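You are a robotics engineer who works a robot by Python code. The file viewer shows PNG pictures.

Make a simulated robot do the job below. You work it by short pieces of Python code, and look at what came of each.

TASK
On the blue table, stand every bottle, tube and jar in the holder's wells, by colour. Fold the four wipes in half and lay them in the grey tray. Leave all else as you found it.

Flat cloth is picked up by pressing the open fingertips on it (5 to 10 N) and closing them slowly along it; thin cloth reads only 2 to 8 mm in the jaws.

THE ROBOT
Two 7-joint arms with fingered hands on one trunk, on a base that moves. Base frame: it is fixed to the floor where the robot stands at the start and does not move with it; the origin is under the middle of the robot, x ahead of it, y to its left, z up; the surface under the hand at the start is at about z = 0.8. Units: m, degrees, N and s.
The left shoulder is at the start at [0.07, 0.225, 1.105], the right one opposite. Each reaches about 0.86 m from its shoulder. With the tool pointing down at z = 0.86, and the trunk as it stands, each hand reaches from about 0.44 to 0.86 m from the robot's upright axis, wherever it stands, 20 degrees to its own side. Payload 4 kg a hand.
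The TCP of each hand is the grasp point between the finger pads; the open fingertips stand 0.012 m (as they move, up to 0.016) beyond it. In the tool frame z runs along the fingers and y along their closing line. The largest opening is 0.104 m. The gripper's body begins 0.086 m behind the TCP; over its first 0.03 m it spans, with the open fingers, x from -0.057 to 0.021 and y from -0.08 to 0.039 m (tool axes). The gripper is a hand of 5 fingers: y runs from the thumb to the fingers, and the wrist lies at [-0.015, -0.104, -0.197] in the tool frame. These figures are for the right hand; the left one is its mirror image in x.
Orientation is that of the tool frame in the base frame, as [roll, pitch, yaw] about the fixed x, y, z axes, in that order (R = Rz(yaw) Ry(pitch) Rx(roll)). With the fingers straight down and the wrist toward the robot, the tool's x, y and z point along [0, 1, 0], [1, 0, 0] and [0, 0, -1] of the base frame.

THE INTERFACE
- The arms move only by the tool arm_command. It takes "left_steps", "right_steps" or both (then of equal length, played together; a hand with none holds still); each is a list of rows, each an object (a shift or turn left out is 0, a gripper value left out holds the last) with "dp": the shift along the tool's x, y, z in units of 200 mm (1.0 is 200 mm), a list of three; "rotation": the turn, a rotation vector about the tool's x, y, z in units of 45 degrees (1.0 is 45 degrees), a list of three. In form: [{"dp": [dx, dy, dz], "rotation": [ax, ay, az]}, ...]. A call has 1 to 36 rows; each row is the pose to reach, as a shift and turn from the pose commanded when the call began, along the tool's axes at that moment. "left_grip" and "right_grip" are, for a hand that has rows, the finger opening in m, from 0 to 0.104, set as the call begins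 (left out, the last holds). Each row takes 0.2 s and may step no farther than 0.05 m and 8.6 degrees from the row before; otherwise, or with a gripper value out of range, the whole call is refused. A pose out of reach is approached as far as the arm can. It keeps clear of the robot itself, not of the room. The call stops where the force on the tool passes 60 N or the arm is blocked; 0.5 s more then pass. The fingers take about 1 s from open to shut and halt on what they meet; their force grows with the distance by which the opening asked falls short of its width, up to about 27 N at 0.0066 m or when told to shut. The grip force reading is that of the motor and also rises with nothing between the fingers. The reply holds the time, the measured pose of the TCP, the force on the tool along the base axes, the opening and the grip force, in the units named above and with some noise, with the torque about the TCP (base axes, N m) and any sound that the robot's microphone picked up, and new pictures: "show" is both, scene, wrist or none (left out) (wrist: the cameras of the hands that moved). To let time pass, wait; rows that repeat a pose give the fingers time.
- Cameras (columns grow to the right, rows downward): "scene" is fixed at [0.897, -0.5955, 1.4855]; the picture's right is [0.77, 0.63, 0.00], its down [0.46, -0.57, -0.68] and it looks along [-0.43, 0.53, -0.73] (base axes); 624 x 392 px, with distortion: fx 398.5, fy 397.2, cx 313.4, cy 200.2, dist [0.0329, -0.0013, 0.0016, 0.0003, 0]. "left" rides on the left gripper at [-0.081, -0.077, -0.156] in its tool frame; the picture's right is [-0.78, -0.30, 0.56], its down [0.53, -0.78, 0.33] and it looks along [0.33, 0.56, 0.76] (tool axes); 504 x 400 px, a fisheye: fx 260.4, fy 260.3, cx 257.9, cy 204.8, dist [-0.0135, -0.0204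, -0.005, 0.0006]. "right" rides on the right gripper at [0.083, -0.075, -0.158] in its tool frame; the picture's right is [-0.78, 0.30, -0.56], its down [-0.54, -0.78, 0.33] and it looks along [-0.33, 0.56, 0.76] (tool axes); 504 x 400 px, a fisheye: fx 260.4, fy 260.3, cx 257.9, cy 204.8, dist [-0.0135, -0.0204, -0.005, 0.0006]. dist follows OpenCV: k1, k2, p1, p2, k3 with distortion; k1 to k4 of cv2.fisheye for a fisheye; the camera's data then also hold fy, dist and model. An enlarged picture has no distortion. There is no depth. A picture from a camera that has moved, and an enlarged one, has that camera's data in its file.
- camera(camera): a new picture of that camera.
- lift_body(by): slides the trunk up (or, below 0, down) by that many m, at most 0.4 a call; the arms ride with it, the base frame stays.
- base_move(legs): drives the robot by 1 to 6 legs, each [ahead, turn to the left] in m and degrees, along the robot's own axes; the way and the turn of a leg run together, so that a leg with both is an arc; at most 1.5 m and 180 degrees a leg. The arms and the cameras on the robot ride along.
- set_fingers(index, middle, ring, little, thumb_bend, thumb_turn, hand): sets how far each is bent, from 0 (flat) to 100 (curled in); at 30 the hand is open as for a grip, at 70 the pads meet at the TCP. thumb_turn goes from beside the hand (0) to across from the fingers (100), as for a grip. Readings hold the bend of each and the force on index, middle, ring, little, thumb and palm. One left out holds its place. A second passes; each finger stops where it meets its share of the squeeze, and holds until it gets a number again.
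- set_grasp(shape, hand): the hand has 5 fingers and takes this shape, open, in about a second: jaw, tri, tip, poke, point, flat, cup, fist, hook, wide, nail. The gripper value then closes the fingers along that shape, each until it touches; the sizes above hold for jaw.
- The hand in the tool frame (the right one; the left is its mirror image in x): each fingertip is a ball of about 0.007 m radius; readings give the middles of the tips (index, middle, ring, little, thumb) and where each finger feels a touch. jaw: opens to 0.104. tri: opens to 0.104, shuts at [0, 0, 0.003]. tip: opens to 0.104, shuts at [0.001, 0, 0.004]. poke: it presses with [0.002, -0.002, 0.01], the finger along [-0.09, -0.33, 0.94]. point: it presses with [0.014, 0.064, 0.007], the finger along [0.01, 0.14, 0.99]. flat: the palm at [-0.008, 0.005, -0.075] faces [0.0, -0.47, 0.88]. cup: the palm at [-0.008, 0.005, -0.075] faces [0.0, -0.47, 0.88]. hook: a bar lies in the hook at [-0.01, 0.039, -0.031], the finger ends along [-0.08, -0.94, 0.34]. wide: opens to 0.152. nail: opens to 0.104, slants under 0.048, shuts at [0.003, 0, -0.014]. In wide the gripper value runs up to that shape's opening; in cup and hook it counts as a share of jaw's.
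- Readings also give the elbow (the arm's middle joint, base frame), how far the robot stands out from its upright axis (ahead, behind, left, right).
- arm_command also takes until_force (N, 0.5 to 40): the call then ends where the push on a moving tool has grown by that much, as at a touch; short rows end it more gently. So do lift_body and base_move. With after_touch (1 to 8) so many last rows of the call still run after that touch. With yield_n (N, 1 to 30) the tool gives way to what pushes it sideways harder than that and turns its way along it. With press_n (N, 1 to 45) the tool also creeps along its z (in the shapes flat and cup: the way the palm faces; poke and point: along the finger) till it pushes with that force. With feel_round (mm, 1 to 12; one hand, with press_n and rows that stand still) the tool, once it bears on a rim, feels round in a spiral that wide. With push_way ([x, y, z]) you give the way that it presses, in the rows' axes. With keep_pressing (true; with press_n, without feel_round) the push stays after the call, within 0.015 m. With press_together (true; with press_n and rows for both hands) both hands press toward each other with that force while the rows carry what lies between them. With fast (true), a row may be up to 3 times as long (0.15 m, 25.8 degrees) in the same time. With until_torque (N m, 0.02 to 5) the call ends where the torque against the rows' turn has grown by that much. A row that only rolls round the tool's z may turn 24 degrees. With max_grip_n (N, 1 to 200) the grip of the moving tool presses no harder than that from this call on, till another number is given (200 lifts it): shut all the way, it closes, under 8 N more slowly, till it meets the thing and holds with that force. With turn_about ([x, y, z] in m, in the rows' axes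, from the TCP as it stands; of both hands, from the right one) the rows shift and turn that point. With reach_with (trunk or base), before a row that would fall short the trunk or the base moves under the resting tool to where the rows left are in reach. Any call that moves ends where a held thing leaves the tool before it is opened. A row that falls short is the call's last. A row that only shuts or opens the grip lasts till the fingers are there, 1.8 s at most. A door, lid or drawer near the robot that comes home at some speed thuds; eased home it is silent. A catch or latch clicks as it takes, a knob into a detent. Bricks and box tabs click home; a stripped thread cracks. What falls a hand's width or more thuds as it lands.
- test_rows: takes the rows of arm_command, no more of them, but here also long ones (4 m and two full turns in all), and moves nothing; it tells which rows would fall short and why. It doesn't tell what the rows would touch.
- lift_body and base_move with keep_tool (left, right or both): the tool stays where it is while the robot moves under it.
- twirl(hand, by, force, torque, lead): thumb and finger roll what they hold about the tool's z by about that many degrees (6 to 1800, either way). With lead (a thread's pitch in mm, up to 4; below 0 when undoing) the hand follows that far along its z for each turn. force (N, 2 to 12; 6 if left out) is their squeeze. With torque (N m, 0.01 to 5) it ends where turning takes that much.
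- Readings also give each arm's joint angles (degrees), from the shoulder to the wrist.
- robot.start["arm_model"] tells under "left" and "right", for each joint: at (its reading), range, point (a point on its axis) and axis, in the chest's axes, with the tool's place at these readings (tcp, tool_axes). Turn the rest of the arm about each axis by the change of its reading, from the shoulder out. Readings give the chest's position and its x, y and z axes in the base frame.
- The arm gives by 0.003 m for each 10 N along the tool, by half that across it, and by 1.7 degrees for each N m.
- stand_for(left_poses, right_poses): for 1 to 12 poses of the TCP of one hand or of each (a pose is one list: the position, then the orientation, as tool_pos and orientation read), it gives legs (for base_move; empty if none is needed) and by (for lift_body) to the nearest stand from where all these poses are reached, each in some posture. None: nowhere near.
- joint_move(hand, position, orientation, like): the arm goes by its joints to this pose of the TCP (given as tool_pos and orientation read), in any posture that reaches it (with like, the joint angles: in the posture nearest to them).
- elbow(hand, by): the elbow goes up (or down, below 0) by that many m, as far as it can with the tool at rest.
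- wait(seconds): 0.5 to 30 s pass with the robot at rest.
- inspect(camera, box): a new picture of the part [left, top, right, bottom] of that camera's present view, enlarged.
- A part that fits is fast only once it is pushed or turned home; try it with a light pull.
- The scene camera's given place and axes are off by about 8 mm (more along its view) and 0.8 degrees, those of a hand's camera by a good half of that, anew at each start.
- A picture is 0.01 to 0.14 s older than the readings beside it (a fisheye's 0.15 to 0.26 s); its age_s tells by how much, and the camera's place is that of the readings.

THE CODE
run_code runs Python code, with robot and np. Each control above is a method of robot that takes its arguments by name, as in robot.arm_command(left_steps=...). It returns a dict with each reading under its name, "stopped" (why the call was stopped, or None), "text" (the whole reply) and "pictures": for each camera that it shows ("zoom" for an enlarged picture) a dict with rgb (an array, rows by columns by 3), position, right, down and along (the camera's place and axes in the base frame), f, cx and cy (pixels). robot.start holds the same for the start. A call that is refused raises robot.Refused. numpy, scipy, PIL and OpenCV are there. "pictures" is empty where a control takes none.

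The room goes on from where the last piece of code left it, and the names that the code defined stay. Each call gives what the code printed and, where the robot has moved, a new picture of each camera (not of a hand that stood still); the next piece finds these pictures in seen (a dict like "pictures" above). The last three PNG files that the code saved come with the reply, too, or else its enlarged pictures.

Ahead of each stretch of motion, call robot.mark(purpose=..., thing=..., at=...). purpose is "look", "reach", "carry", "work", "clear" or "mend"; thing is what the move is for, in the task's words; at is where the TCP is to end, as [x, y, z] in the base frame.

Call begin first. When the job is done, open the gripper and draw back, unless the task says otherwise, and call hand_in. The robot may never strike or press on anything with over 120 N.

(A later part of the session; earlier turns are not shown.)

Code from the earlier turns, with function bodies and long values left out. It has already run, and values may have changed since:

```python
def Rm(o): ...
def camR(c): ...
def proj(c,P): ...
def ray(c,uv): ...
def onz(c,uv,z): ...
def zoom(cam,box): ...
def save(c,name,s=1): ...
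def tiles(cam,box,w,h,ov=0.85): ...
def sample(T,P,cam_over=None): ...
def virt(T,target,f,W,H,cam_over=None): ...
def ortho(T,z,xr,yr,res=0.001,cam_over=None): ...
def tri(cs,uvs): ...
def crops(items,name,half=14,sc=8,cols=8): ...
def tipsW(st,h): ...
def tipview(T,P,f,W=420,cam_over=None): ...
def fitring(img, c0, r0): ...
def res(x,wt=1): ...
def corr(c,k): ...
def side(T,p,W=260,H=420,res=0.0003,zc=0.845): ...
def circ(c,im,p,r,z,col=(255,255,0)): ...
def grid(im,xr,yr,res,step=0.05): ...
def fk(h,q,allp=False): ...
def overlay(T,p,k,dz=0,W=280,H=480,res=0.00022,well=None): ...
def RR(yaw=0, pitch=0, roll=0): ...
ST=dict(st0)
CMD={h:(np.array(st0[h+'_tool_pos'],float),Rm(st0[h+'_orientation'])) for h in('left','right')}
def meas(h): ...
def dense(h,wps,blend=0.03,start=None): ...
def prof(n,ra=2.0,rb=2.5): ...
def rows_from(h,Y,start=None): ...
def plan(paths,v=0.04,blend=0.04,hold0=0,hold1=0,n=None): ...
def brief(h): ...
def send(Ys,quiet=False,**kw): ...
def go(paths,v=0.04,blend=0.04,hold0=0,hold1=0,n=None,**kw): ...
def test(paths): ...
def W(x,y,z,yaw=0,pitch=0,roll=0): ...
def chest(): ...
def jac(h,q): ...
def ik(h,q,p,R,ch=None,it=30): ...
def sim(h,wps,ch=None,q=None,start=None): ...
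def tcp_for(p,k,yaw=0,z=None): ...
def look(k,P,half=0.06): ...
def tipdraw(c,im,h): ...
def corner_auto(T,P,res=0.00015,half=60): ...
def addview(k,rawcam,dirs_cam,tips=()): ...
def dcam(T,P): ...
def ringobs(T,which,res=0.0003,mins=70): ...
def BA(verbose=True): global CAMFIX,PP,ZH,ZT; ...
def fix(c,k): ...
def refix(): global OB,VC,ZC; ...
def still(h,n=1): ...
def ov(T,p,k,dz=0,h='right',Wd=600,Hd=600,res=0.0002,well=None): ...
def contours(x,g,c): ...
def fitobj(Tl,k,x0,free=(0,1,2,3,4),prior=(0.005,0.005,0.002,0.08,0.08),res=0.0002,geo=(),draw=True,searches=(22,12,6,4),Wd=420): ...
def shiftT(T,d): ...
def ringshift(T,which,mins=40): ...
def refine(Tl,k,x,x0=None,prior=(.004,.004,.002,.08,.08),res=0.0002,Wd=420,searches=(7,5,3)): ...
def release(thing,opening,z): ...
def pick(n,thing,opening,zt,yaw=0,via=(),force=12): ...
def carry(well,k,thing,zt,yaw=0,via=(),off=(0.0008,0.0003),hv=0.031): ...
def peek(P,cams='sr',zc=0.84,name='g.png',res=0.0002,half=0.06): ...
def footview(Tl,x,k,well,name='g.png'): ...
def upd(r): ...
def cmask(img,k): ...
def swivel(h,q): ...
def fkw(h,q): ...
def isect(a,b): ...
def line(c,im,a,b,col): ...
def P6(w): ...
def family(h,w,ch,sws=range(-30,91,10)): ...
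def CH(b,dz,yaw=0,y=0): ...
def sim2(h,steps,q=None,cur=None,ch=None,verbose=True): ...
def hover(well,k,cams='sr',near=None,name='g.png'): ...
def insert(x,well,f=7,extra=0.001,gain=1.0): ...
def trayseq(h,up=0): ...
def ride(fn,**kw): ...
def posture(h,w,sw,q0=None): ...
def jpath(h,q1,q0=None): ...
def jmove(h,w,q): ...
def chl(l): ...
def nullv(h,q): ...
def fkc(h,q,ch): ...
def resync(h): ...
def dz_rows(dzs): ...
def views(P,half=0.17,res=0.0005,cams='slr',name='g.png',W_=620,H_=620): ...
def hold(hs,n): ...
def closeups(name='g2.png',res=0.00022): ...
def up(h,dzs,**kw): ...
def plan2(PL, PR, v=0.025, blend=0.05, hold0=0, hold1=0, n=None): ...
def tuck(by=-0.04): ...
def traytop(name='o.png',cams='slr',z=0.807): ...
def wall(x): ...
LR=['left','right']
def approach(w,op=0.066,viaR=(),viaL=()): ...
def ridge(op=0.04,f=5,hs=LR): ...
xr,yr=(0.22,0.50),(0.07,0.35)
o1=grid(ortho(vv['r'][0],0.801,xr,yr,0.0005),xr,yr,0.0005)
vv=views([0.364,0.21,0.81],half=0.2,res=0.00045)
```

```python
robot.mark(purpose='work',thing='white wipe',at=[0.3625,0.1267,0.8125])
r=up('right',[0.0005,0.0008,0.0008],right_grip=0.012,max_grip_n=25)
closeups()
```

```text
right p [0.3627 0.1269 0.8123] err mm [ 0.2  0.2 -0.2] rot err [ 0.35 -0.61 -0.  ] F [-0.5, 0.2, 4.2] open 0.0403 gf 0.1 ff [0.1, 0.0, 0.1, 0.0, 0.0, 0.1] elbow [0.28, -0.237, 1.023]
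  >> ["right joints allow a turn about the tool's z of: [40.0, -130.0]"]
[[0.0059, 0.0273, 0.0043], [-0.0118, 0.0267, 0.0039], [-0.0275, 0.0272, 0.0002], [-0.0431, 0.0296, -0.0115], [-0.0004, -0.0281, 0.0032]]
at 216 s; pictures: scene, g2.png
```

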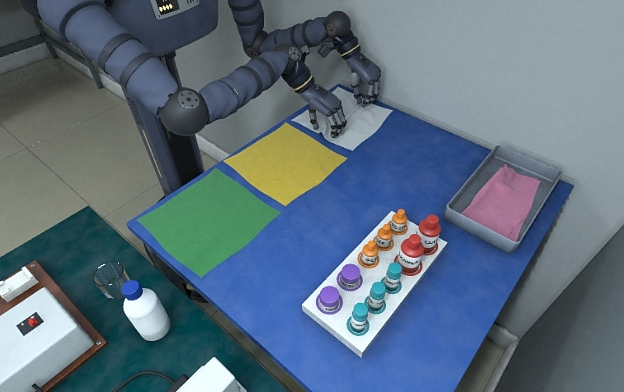

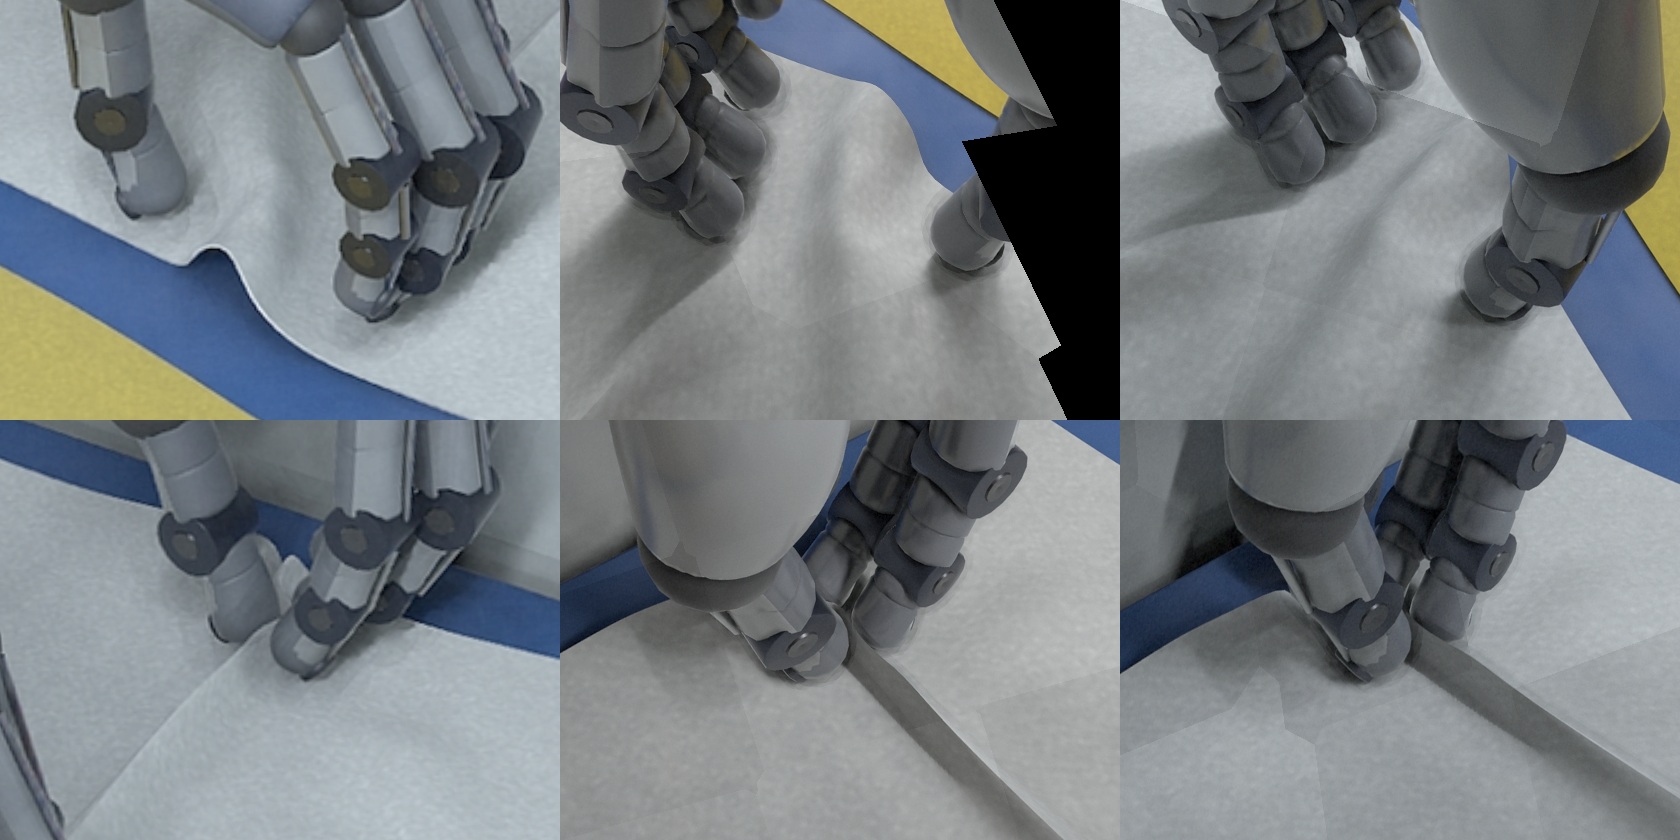

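```python
robot.mark(purpose='mend',thing='white wipe',at=[0.3625,0.1267,0.8125])
r=send(hold(['right'],1),right_grip=0.046)
print(ST['time'])
robot.mark(purpose='work',thing='white wipe',at=[0.3625,0.1267,0.8125])
r=send(hold(['right'],2),right_grip=0.012)
print(ST['right_fingertips'],ST['time'])
closeups()
```

```text
right p [0.3633 0.1275 0.8122] err mm [ 0.8  0.8 -0.3] rot err [ 0.32 -0.52 -0.1 ] F [-1.2, 0.0, 0.3] open 0.0455 gf 0.0 ff [0.0, 0.0, 0.0, 0.0, 0.1, 0.0] elbow [0.28, -0.235, 1.024]
  >> ["right joints allow a turn about the tool's z of: [30.0, -130.0]"]
218.2
right p [0.3631 0.1277 0.8114] err mm [ 0.6  1.  -1.1] rot err [ 0.28 -0.43 -0.1 ] F [-1.3, 0.6, -0.7] open 0.0135 gf 17.3 ff [0.0, 0.0, 0.1, 0.0, 0.0, 0.1] elbow [0.28, -0.235, 1.023]
  >> ["right joints allow a turn about the tool's z of: [30.0, -130.0]"]
[[0.0065, 0.0091, 0.0017], [-0.0115, 0.0101, 0.0022], [-0.0281, 0.0088, 0.0015], [-0.0426, 0.011, -0.0125], [0.0013, -0.0056, 0.0008]] 219.2
at 219 s; pictures: scene, right, g2.png
```

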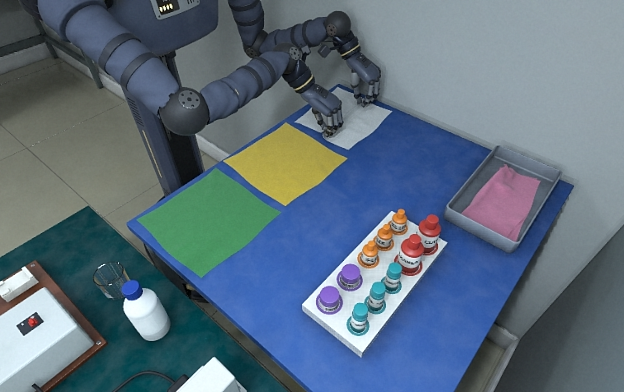

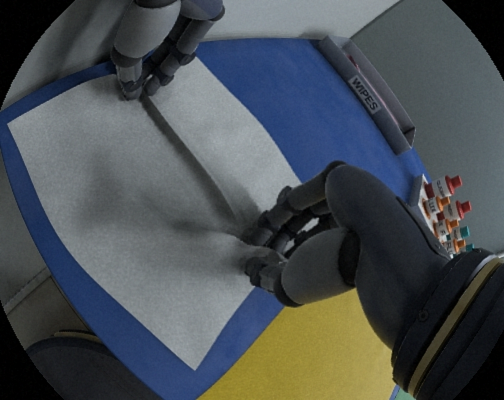

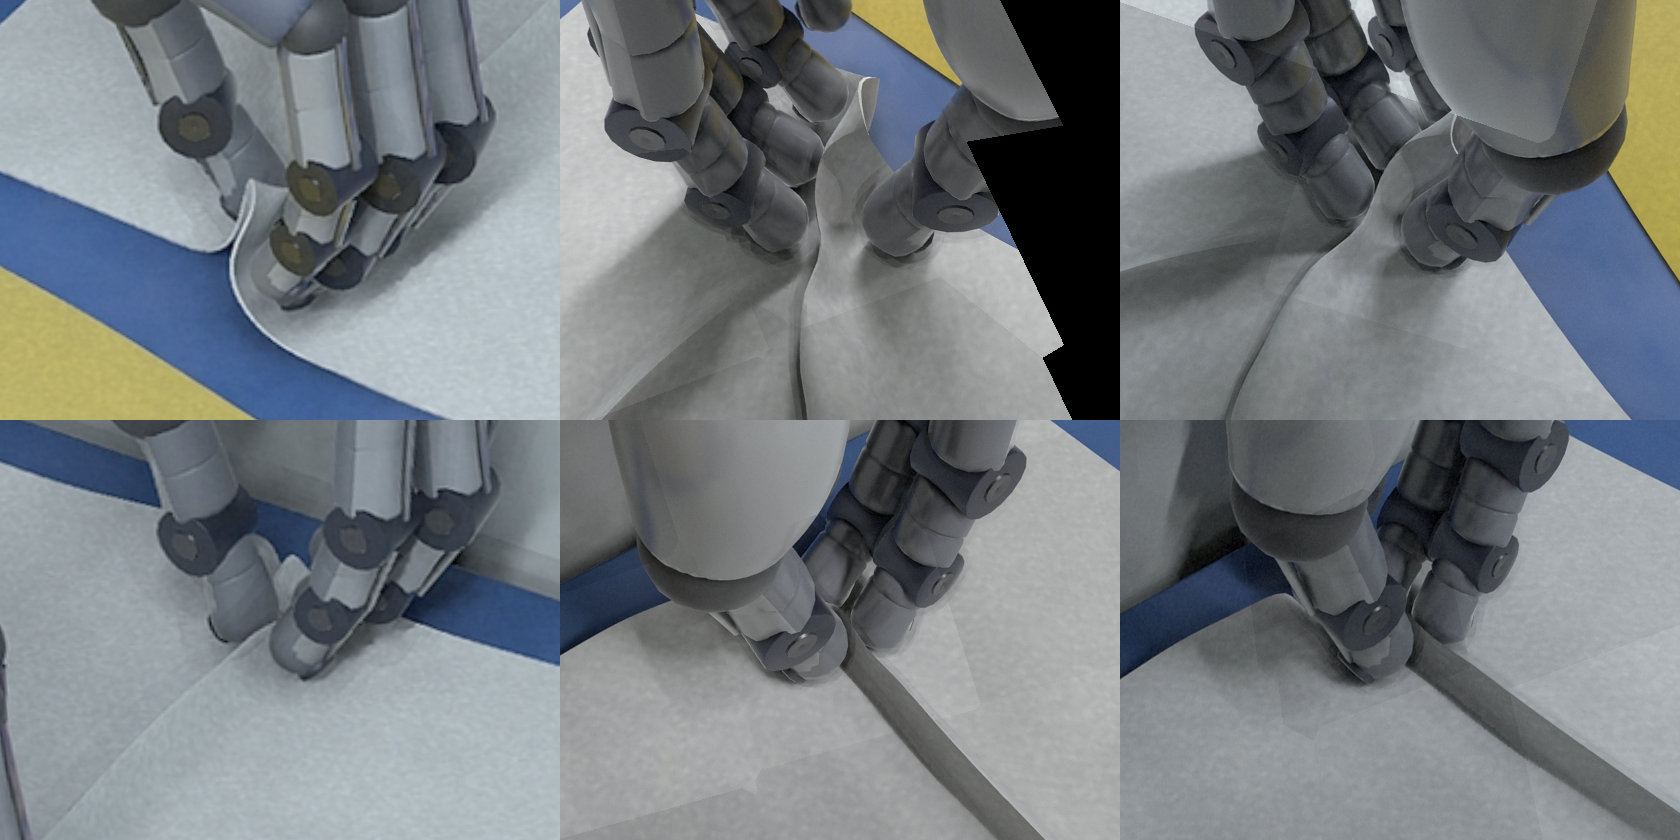

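```python
robot.mark(purpose='work',thing='white wipe',at=[0.365,0.21,0.815])
r=send(dz_rows([0.0005,0.0015,0.002,0.002]),left_grip=0.0,right_grip=0.0,max_grip_n=25)
print(ST['left_fingertips'],ST['right_fingertips'],ST['time'])
closeups()
```

```text
left p [0.368  0.2958 0.8119] err mm [-0.2  0.3 -2.1] rot err [-0.07 -0.31  0.1 ] F [1.6, 2.0, 3.5] open 0.0013 gf 25.1 ff [0.0, 0.1, 0.0, 0.0, 0.0, 0.0] elbow [-0.017, 0.258, 0.885]
right p [0.3634 0.1269 0.812 ] err mm [ 0.9  0.2 -2.5] rot err [ 0.35 -0.61 -0.1 ] F [0.7, -0.8, 2.2] open 0.002 gf 25.2 ff [0.0, 0.1, 0.0, 0.0, 0.0, 0.1] elbow [0.28, -0.236, 1.023]
  >> ["left joints allow a turn about the tool's z of: [220.0, -60.0]", "right joints allow a turn about the tool's z of: [40.0, -130.0]"]
[[-0.0057, 0.0074, 0.0047], [0.0096, 0.005, 0.0031], [0.0276, 0.0026, -0.0002], [0.0434, 0.0045, -0.012], [0.0006, -0.0028, 0.0012]] [[0.0066, 0.0084, 0.0042], [-0.0112, 0.006, 0.0029], [-0.0278, 0.0015, 0.0003], [-0.0412, 0.0032, -0.0122], [0.0015, -0.0031, 0.0005]] 220.8
at 222 s; pictures: scene, right, g2.png
```

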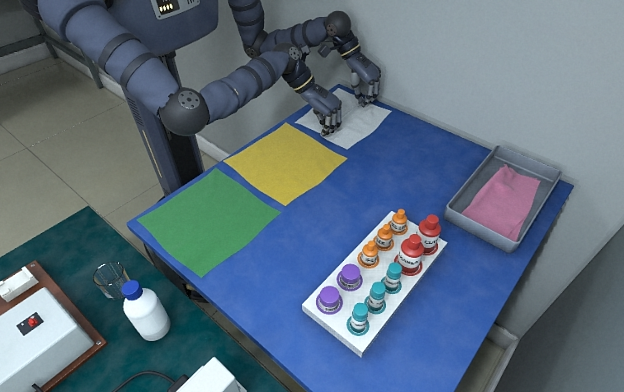

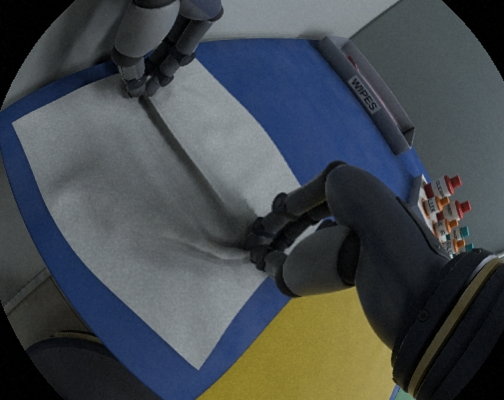

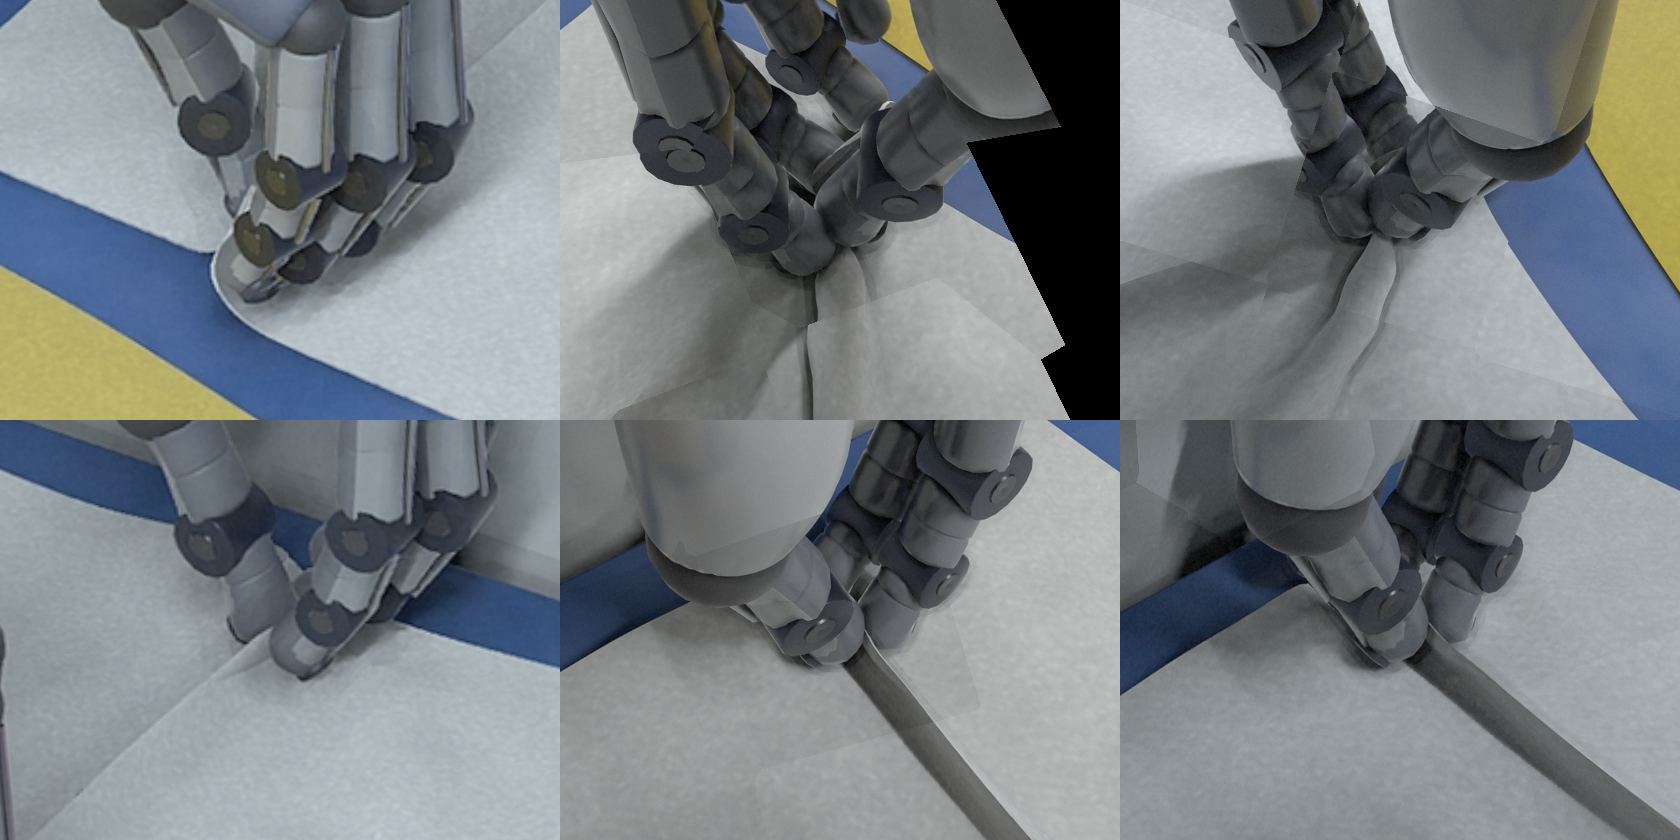

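```python
robot.mark(purpose='carry',thing='white wipe',at=[0.365,0.21,0.835])
r=send(dz_rows([0.002,0.005,0.009,0.014,0.02]))
print(ST['left_fingertips'],ST['right_fingertips'],ST['time'])
closeups()
```

```text
left p [0.3678 0.2958 0.8316] err mm [-0.4  0.3 -2.4] rot err [ 0.02 -0.2   0.1 ] F [1.5, 1.3, -0.2] open 0.001 gf 24.8 ff [0.0, 0.0, 0.0, 0.1, 0.1, 0.1] elbow [-0.009, 0.264, 0.886]
right p [0.3622 0.1267 0.8305] err mm [-0.3  0.  -4. ] rot err [ 0.32 -0.52 -0.  ] F [-0.9, 1.4, -1.6] open 0.0 gf 25.0 ff [0.0, 0.1, 0.0, 0.1, 0.0, 0.0] elbow [0.284, -0.237, 1.029]
  >> ["left joints allow a turn about the tool's z of: [220.0, -70.0]", "right joints allow a turn about the tool's z of: [40.0, -130.0]"]
[[-0.0059, 0.0094, 0.0038], [0.0096, 0.005, 0.0031], [0.0276, 0.0026, -0.0002], [0.0434, 0.0045, -0.012], [0.0006, -0.0028, 0.0012]] [[0.0089, 0.0062, 0.0034], [-0.0107, 0.0063, 0.0033], [-0.0282, 0.0, 0.0002], [-0.0419, 0.0019, -0.012], [0.0013, -0.0008, 0.0003]] 223.2
at 223 s; pictures: scene, right, left, g2.png
```

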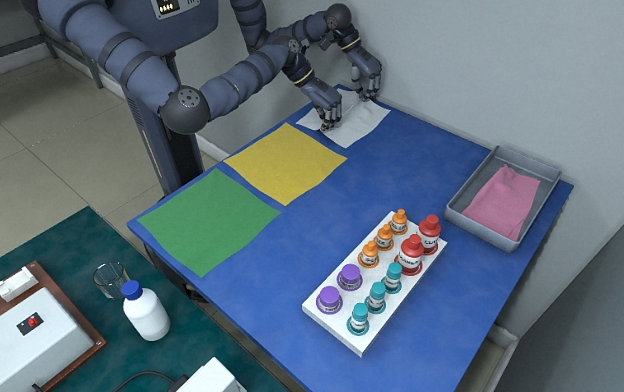

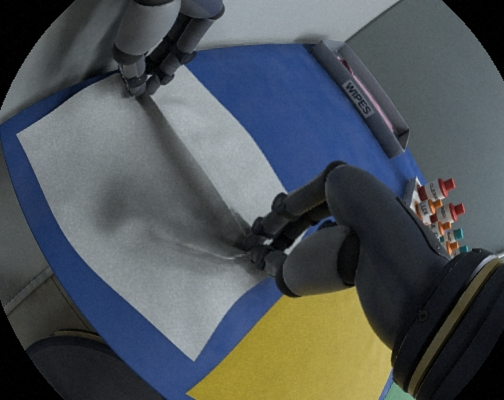

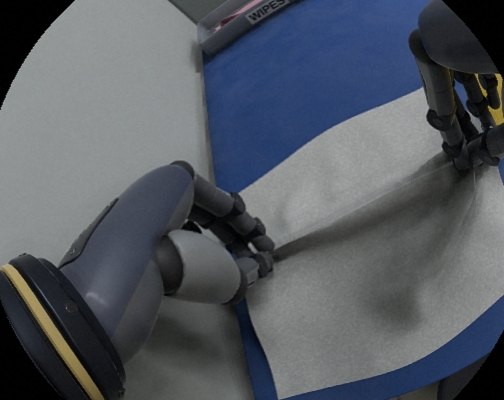

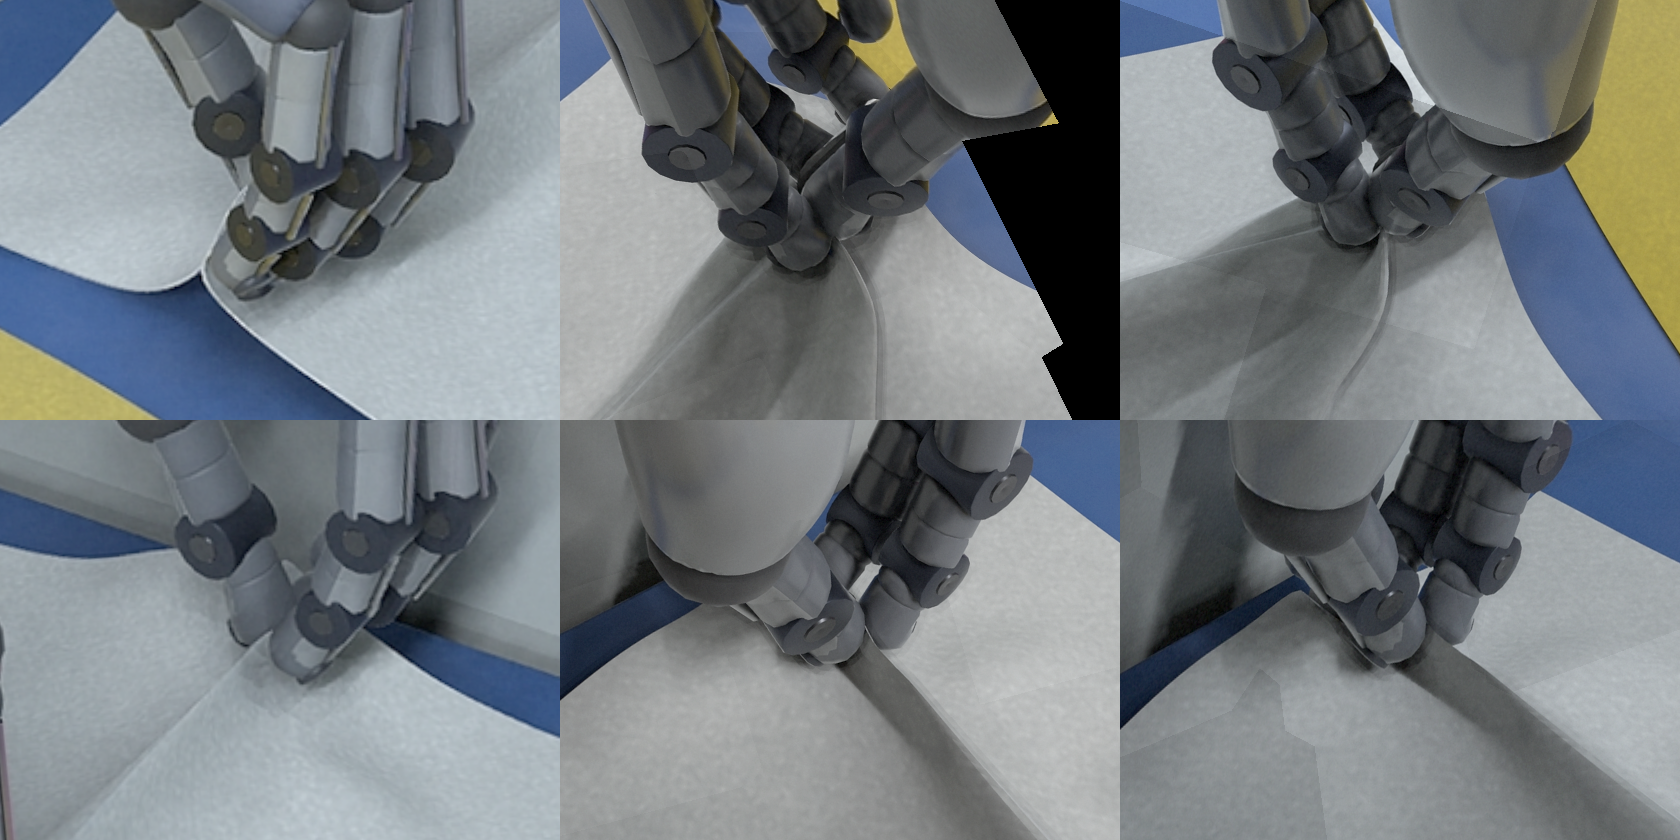

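```python
print(ST['left_joint angles'],ST['right_joint angles'],chest()[0])
```

```text
[-6.0, 14.6, 16.8, 124.1, 18.5, -84.6, -0.1] [57.8, -3.0, -91.3, 92.4, 22.4, -81.6, 75.6] [-0.0641 -0.0499  1.2042]
at 223 s; pictures: none, as the robot has not moved
```

```python
SL=[W(.372,.29,.90,6,0),W(.42,.27,.985,7,5),W(.55,.255,.99,8,20),W(.69,.255,.985,8,35)]
SRr=[W(.366,.121,.90,22,0),W(.418,.099,.985,22,6),W(.55,.082,.995,23,24),W(.695,.081,.995,23,42)]
LAY_L=[W(.947,.255,.905,8,35),W(.90,.254,.875,8,30),W(.85,.253,.858,8,22),W(.822,.252,.845,8,16),W(.803,.252,.836,8,12)]
LAY_R=[W(.952,.081,.93,23,42),W(.90,.082,.888,23,32),W(.84,.083,.863,23,20),W(.812,.084,.848,23,11),W(.798,.084,.837,23,6)]
sim2('left',SL+[(None,[0.254,0,0])]+LAY_L); print()
sim2('left',SL+[('sw',15),(None,[0.254,0,0])]+LAY_L); print()
sim2('right',SRr+[(None,[0.254,0,0])]+LAY_R);
```

```text
[0.372 0.29  0.9  ] q [  2  17  17 130  20 -98   3] sw 17 e 0.000 elb [0.03 0.28 0.89] wall 0.022 tab 0.040 chest 0.085 lim 14
[0.42  0.27  0.985] q [  19   19   10  130   18 -108    8] sw 14 e 0.000 elb [0.12 0.29 0.92] wall 0.027 tab 0.048 chest 0.089 lim 7
[0.55  0.255 0.99 ] q [ 25  15   2 112   7 -81   9] sw 13 e 0.000 elb [0.16 0.26 0.92] wall 0.031 tab 0.069 chest 0.081 lim 12
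[0.69  0.255 0.985] q [ 36  11  -1  83   1 -48   9] sw 10 e 0.000 elb [0.21 0.24 0.95] wall 0.055 tab 0.080 chest 0.075 lim 34
[0.947 0.255 0.905] q [ 31  10  -1  75  -1 -35  11] sw 9 e 0.000 elb [0.45 0.23 0.94] wall 0.067 tab 0.089 chest 0.071 lim 33
[0.9   0.254 0.875] q [ 24  10  -1  84   0 -42  10] sw 11 e 0.000 elb [0.41 0.24 0.92] wall 0.067 tab 0.068 chest 0.071 lim 33
[0.85  0.253 0.858] q [ 19  12   0  93   3 -53  10] sw 12 e 0.000 elb [0.38 0.24 0.91] wall 0.064 tab 0.057 chest 0.073 lim 34
[0.822 0.252 0.845] q [ 17  13   0  96   5 -61  10] sw 13 e 0.000 elb [0.37 0.25 0.9 ] wall 0.060 tab 0.054 chest 0.076 lim 35
[0.803 0.252 0.836] q [ 16  13   0  98   6 -65  10] sw 14 e 0.000 elb [0.37 0.25 0.9 ] wall 0.058 tab 0.053 chest 0.077 lim 36

[0.372 0.29  0.9  ] q [  2  17  17 130  20 -98   3] sw 17 e 0.000 elb [0.03 0.28 0.89] wall 0.022 tab 0.040 chest 0.085 lim 14
[0.42  0.27  0.985] q [  19   19   10  130   18 -108    8] sw 14 e 0.000 elb [0.12 0.29 0.92] wall 0.027 tab 0.048 chest 0.089 lim 7
[0.55  0.255 0.99 ] q [ 25  15   2 112   7 -81   9] sw 13 e 0.000 elb [0.16 0.26 0.92] wall 0.031 tab 0.069 chest 0.081 lim 12
[0.69  0.255 0.985] q [ 36  11  -1  83   1 -48   9] sw 10 e 0.000 elb [0.21 0.24 0.95] wall 0.055 tab 0.080 chest 0.075 lim 34
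[0.947 0.255 0.905] q [ 32  12  -5  75  -2 -35  16] sw 14 e 0.000 elb [0.44 0.25 0.94] wall 0.053 tab 0.092 chest 0.077 lim 35
[0.9   0.254 0.875] q [ 24  14  -4  84   0 -42  16] sw 16 e 0.000 elb [0.41 0.25 0.92] wall 0.054 tab 0.072 chest 0.077 lim 36
[0.85  0.253 0.858] q [ 19  16  -4  93   3 -53  15] sw 18 e 0.000 elb [0.38 0.26 0.91] wall 0.043 tab 0.062 chest 0.080 lim 38
[0.822 0.252 0.845] q [ 17  17  -4  96   6 -60  15] sw 19 e 0.000 elb [0.37 0.27 0.91] wall 0.038 tab 0.060 chest 0.084 lim 39
[0.803 0.252 0.836] q [ 16  17  -4  98   7 -65  15] sw 20 e 0.000 elb [0.37 0.27 0.91] wall 0.035 tab 0.059 chest 0.085 lim 40

[0.366 0.121 0.9  ] q [ 63  -3 -86  98  28 -89  74] sw 66 e 0.000 elb [ 0.3  -0.24  1.06] wall 0.247 tab 0.193 chest 0.053 lim 20
[0.418 0.099 0.985] q [ 71   2 -78 101  32 -90  69] sw 69 e 0.000 elb [ 0.32 -0.26  1.1 ] wall 0.259 tab 0.221 chest 0.058 lim 22
[0.55  0.082 0.995] q [ 71   8 -79  90  18 -65  65] sw 71 e 0.000 elb [ 0.32 -0.3   1.1 ] wall 0.288 tab 0.251 chest 0.069 lim 26
[0.695 0.081 0.995] q [ 68   0 -76  58  -7 -33  74] sw 68 e 0.000 elb [ 0.31 -0.26  1.09] wall 0.320 tab 0.238 chest 0.063 lim 23
[0.952 0.081 0.93 ] q [ 62  -3 -74  48 -21 -26  83] sw 63 e 0.000 elb [ 0.55 -0.24  1.05] wall 0.323 tab 0.206 chest 0.053 lim 20
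[0.9   0.082 0.888] q [ 61   1 -80  59  -4 -37  73] sw 67 e 0.000 elb [ 0.55 -0.26  1.05] wall 0.316 tab 0.200 chest 0.057 lim 22
[0.84  0.083 0.863] q [ 62   3 -83  69  12 -49  65] sw 69 e 0.000 elb [ 0.55 -0.27  1.05] wall 0.305 tab 0.201 chest 0.062 lim 25
[0.812 0.084 0.848] q [ 63   2 -84  69  23 -54  60] sw 70 e 0.000 elb [ 0.56 -0.26  1.06] wall 0.295 tab 0.206 chest 0.062 lim 25
[0.798 0.084 0.837] q [ 63   0 -84  68  28 -57  57] sw 70 e 0.000 elb [ 0.56 -0.26  1.06] wall 0.289 tab 0.209 chest 0.061 lim 23
at 223 s; pictures: none, as the robot has not moved
```

```python
robot.mark(purpose='carry',thing='white wipe',at=[0.69,0.168,0.99])
SL=[W(.374,.286,.90,6,0),W(.43,.262,.98,7,7),W(.55,.255,.99,8,20),W(.69,.255,.985,8,35)]
SRr=[W(.368,.117,.90,22,0),W(.428,.091,.98,22,8),W(.55,.083,.995,23,24),W(.695,.083,.995,23,42)]
Y=plan2(SL,SRr,v=0.025,blend=0.06); print(len(Y['left']))
r=send(Y)
print(ST['left_joint angles'],ST['time'])
views([0.69,0.168,0.93],half=0.17)
```

```text
20
left p [0.6888 0.2561 0.9836] err mm [-1.2  1.1 -1.4] rot err [-0.16 -0.32 -0.2 ] F [2.2, -0.3, 1.6] open 0.001 gf 24.9 ff [0.1, 0.1, 0.0, 0.0, 0.0, 0.1] elbow [0.207, 0.249, 0.953]
right p [0.6935 0.0818 0.9934] err mm [-1.5 -1.2 -1.6] rot err [ 0.03 -0.32  0.  ] F [-2.1, 0.9, -0.8] open 0.0 gf 24.9 ff [0.0, 0.1, 0.0, 0.1, 0.0, 0.1] elbow [0.315, -0.259, 1.087]
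  >> ["left joints allow a turn about the tool's z of: [130.0, -140.0]", "right joints allow a turn about the tool's z of: [50.0, -80.0]"]
[35.3, 13.2, -3.5, 83.8, 1.6, -47.2, 12.2] 227.7
at 231 s; pictures: scene, right, left, g.png
```

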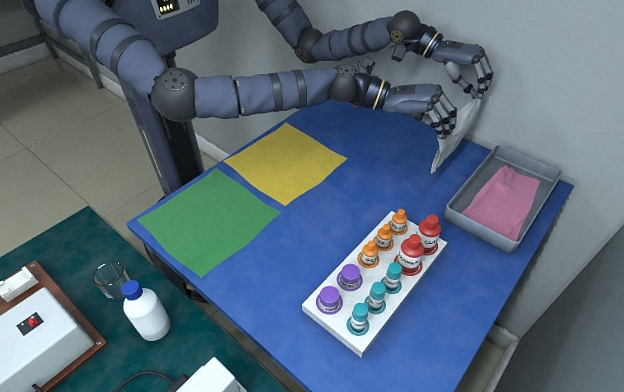

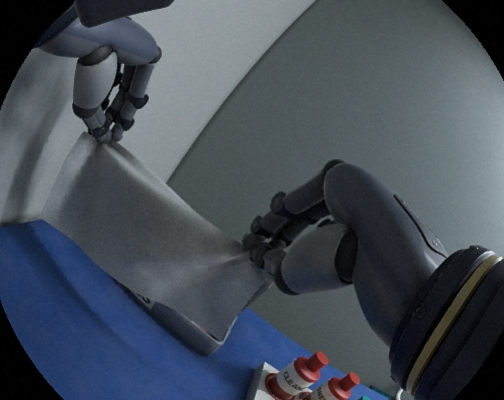

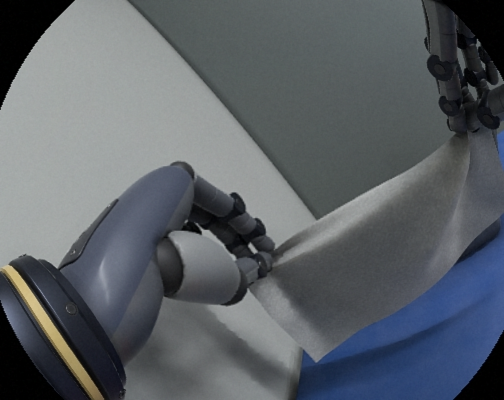

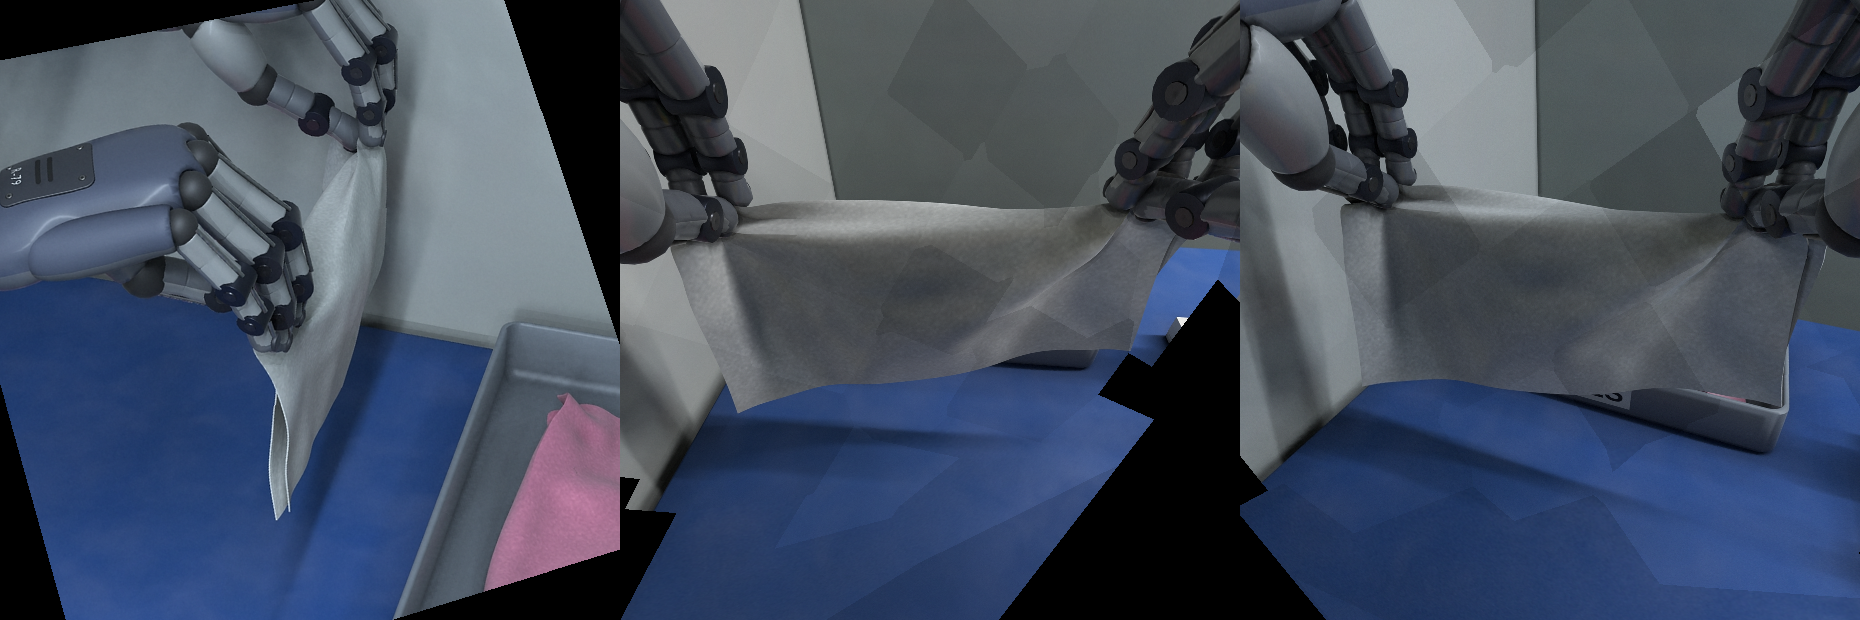

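```python
views([0.69,0.27,0.90],half=0.08,res=0.00025,name='a.png')
views([0.69,0.07,0.90],half=0.08,res=0.00025,name='b.png')
```

```text
at 238 s; pictures: a.png, b.png
```

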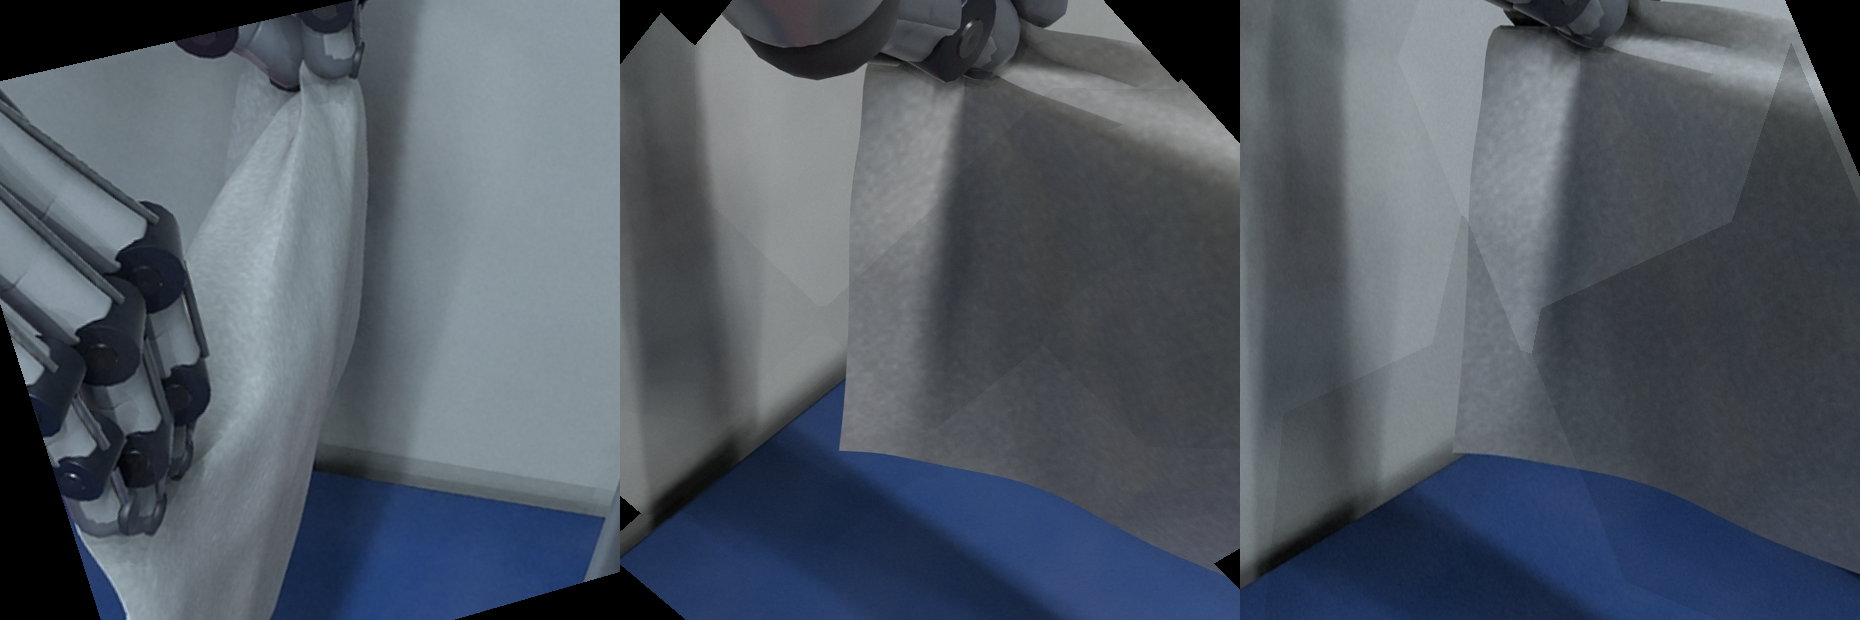

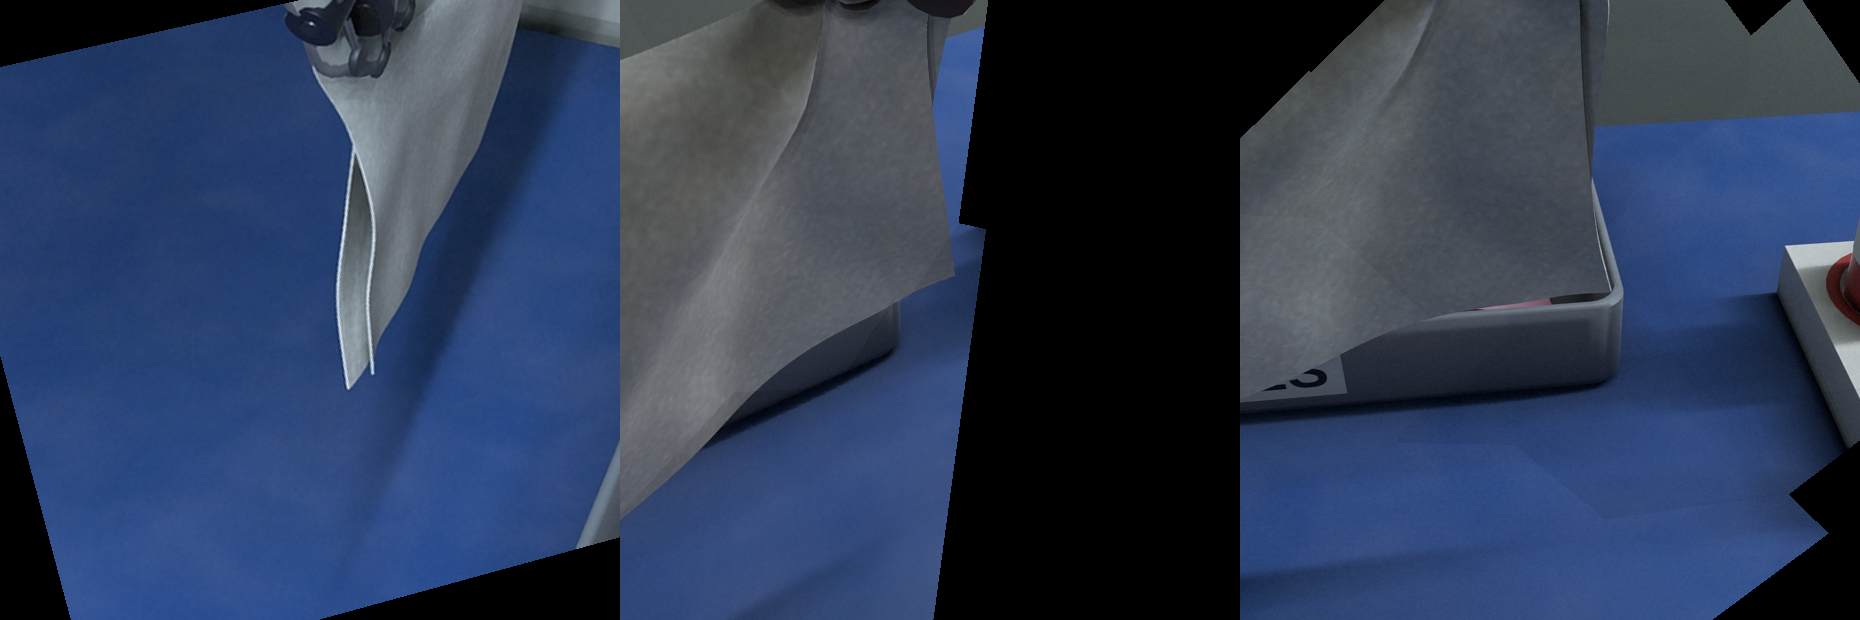

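```python
robot.mark(purpose='carry',thing='white wipe',at=[0.95,0.168,0.92])
r=ride(robot.base_move,legs=[[0.25,0]])
assert r['stopped'] is None
Y=plan2([W(.947,.255,.908,8,35)],[W(.952,.082,.928,23,42)],v=0.022)
r=send(Y)
vv=views([0.88,0.17,0.85],half=0.17)
```

```text
left p [0.9415 0.2556 0.984 ] err mm [-1.   1.3 -1.5] rot err [-0.14 -0.38 -0.12] F [1.6, -0.5, 0.7] open 0.001 gf 24.2 ff [0.1, 0.0, 0.0, 0.0, 0.1, 0.0] elbow [0.461, 0.249, 0.953]
right p [0.9461 0.0811 0.9937] err mm [-1.1 -1.2 -1.8] rot err [ 0.33 -0.47  0.07] F [-2.1, 1.0, -1.8] open 0.0 gf 25.5 ff [0.1, 0.1, 0.0, 0.0, 0.1, 0.0] elbow [0.567, -0.259, 1.085]
stopped None chest [ 0.1879 -0.0496  1.2041] [0.1858, -0.0472, 0.0] [0.78, 0.27, 0.36, 0.31] 240.1
left p [0.9472 0.2556 0.9062] err mm [ 0.2  0.6 -1.8] rot err [-0.14 -0.42 -0.2 ] F [1.4, -1.0, 1.9] open 0.001 gf 25.1 ff [0.0, 0.1, 0.0, 0.0, 0.0, 0.0] elbow [0.444, 0.246, 0.94]
right p [0.9515 0.0808 0.9264] err mm [-0.5 -1.2 -1.6] rot err [ 0.33 -0.51 -0.  ] F [-1.6, 1.1, -1.3] open 0.0 gf 24.6 ff [0.0, 0.0, 0.0, 0.0, 0.0, 0.0] elbow [0.557, -0.238, 1.067]
  >> ["left joints allow a turn about the tool's z of: [110.0, -40.0]", "right joints allow a turn about the tool's z of: [40.0, -60.0]"]
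at 242 s; pictures: scene, right, left, g.png
```

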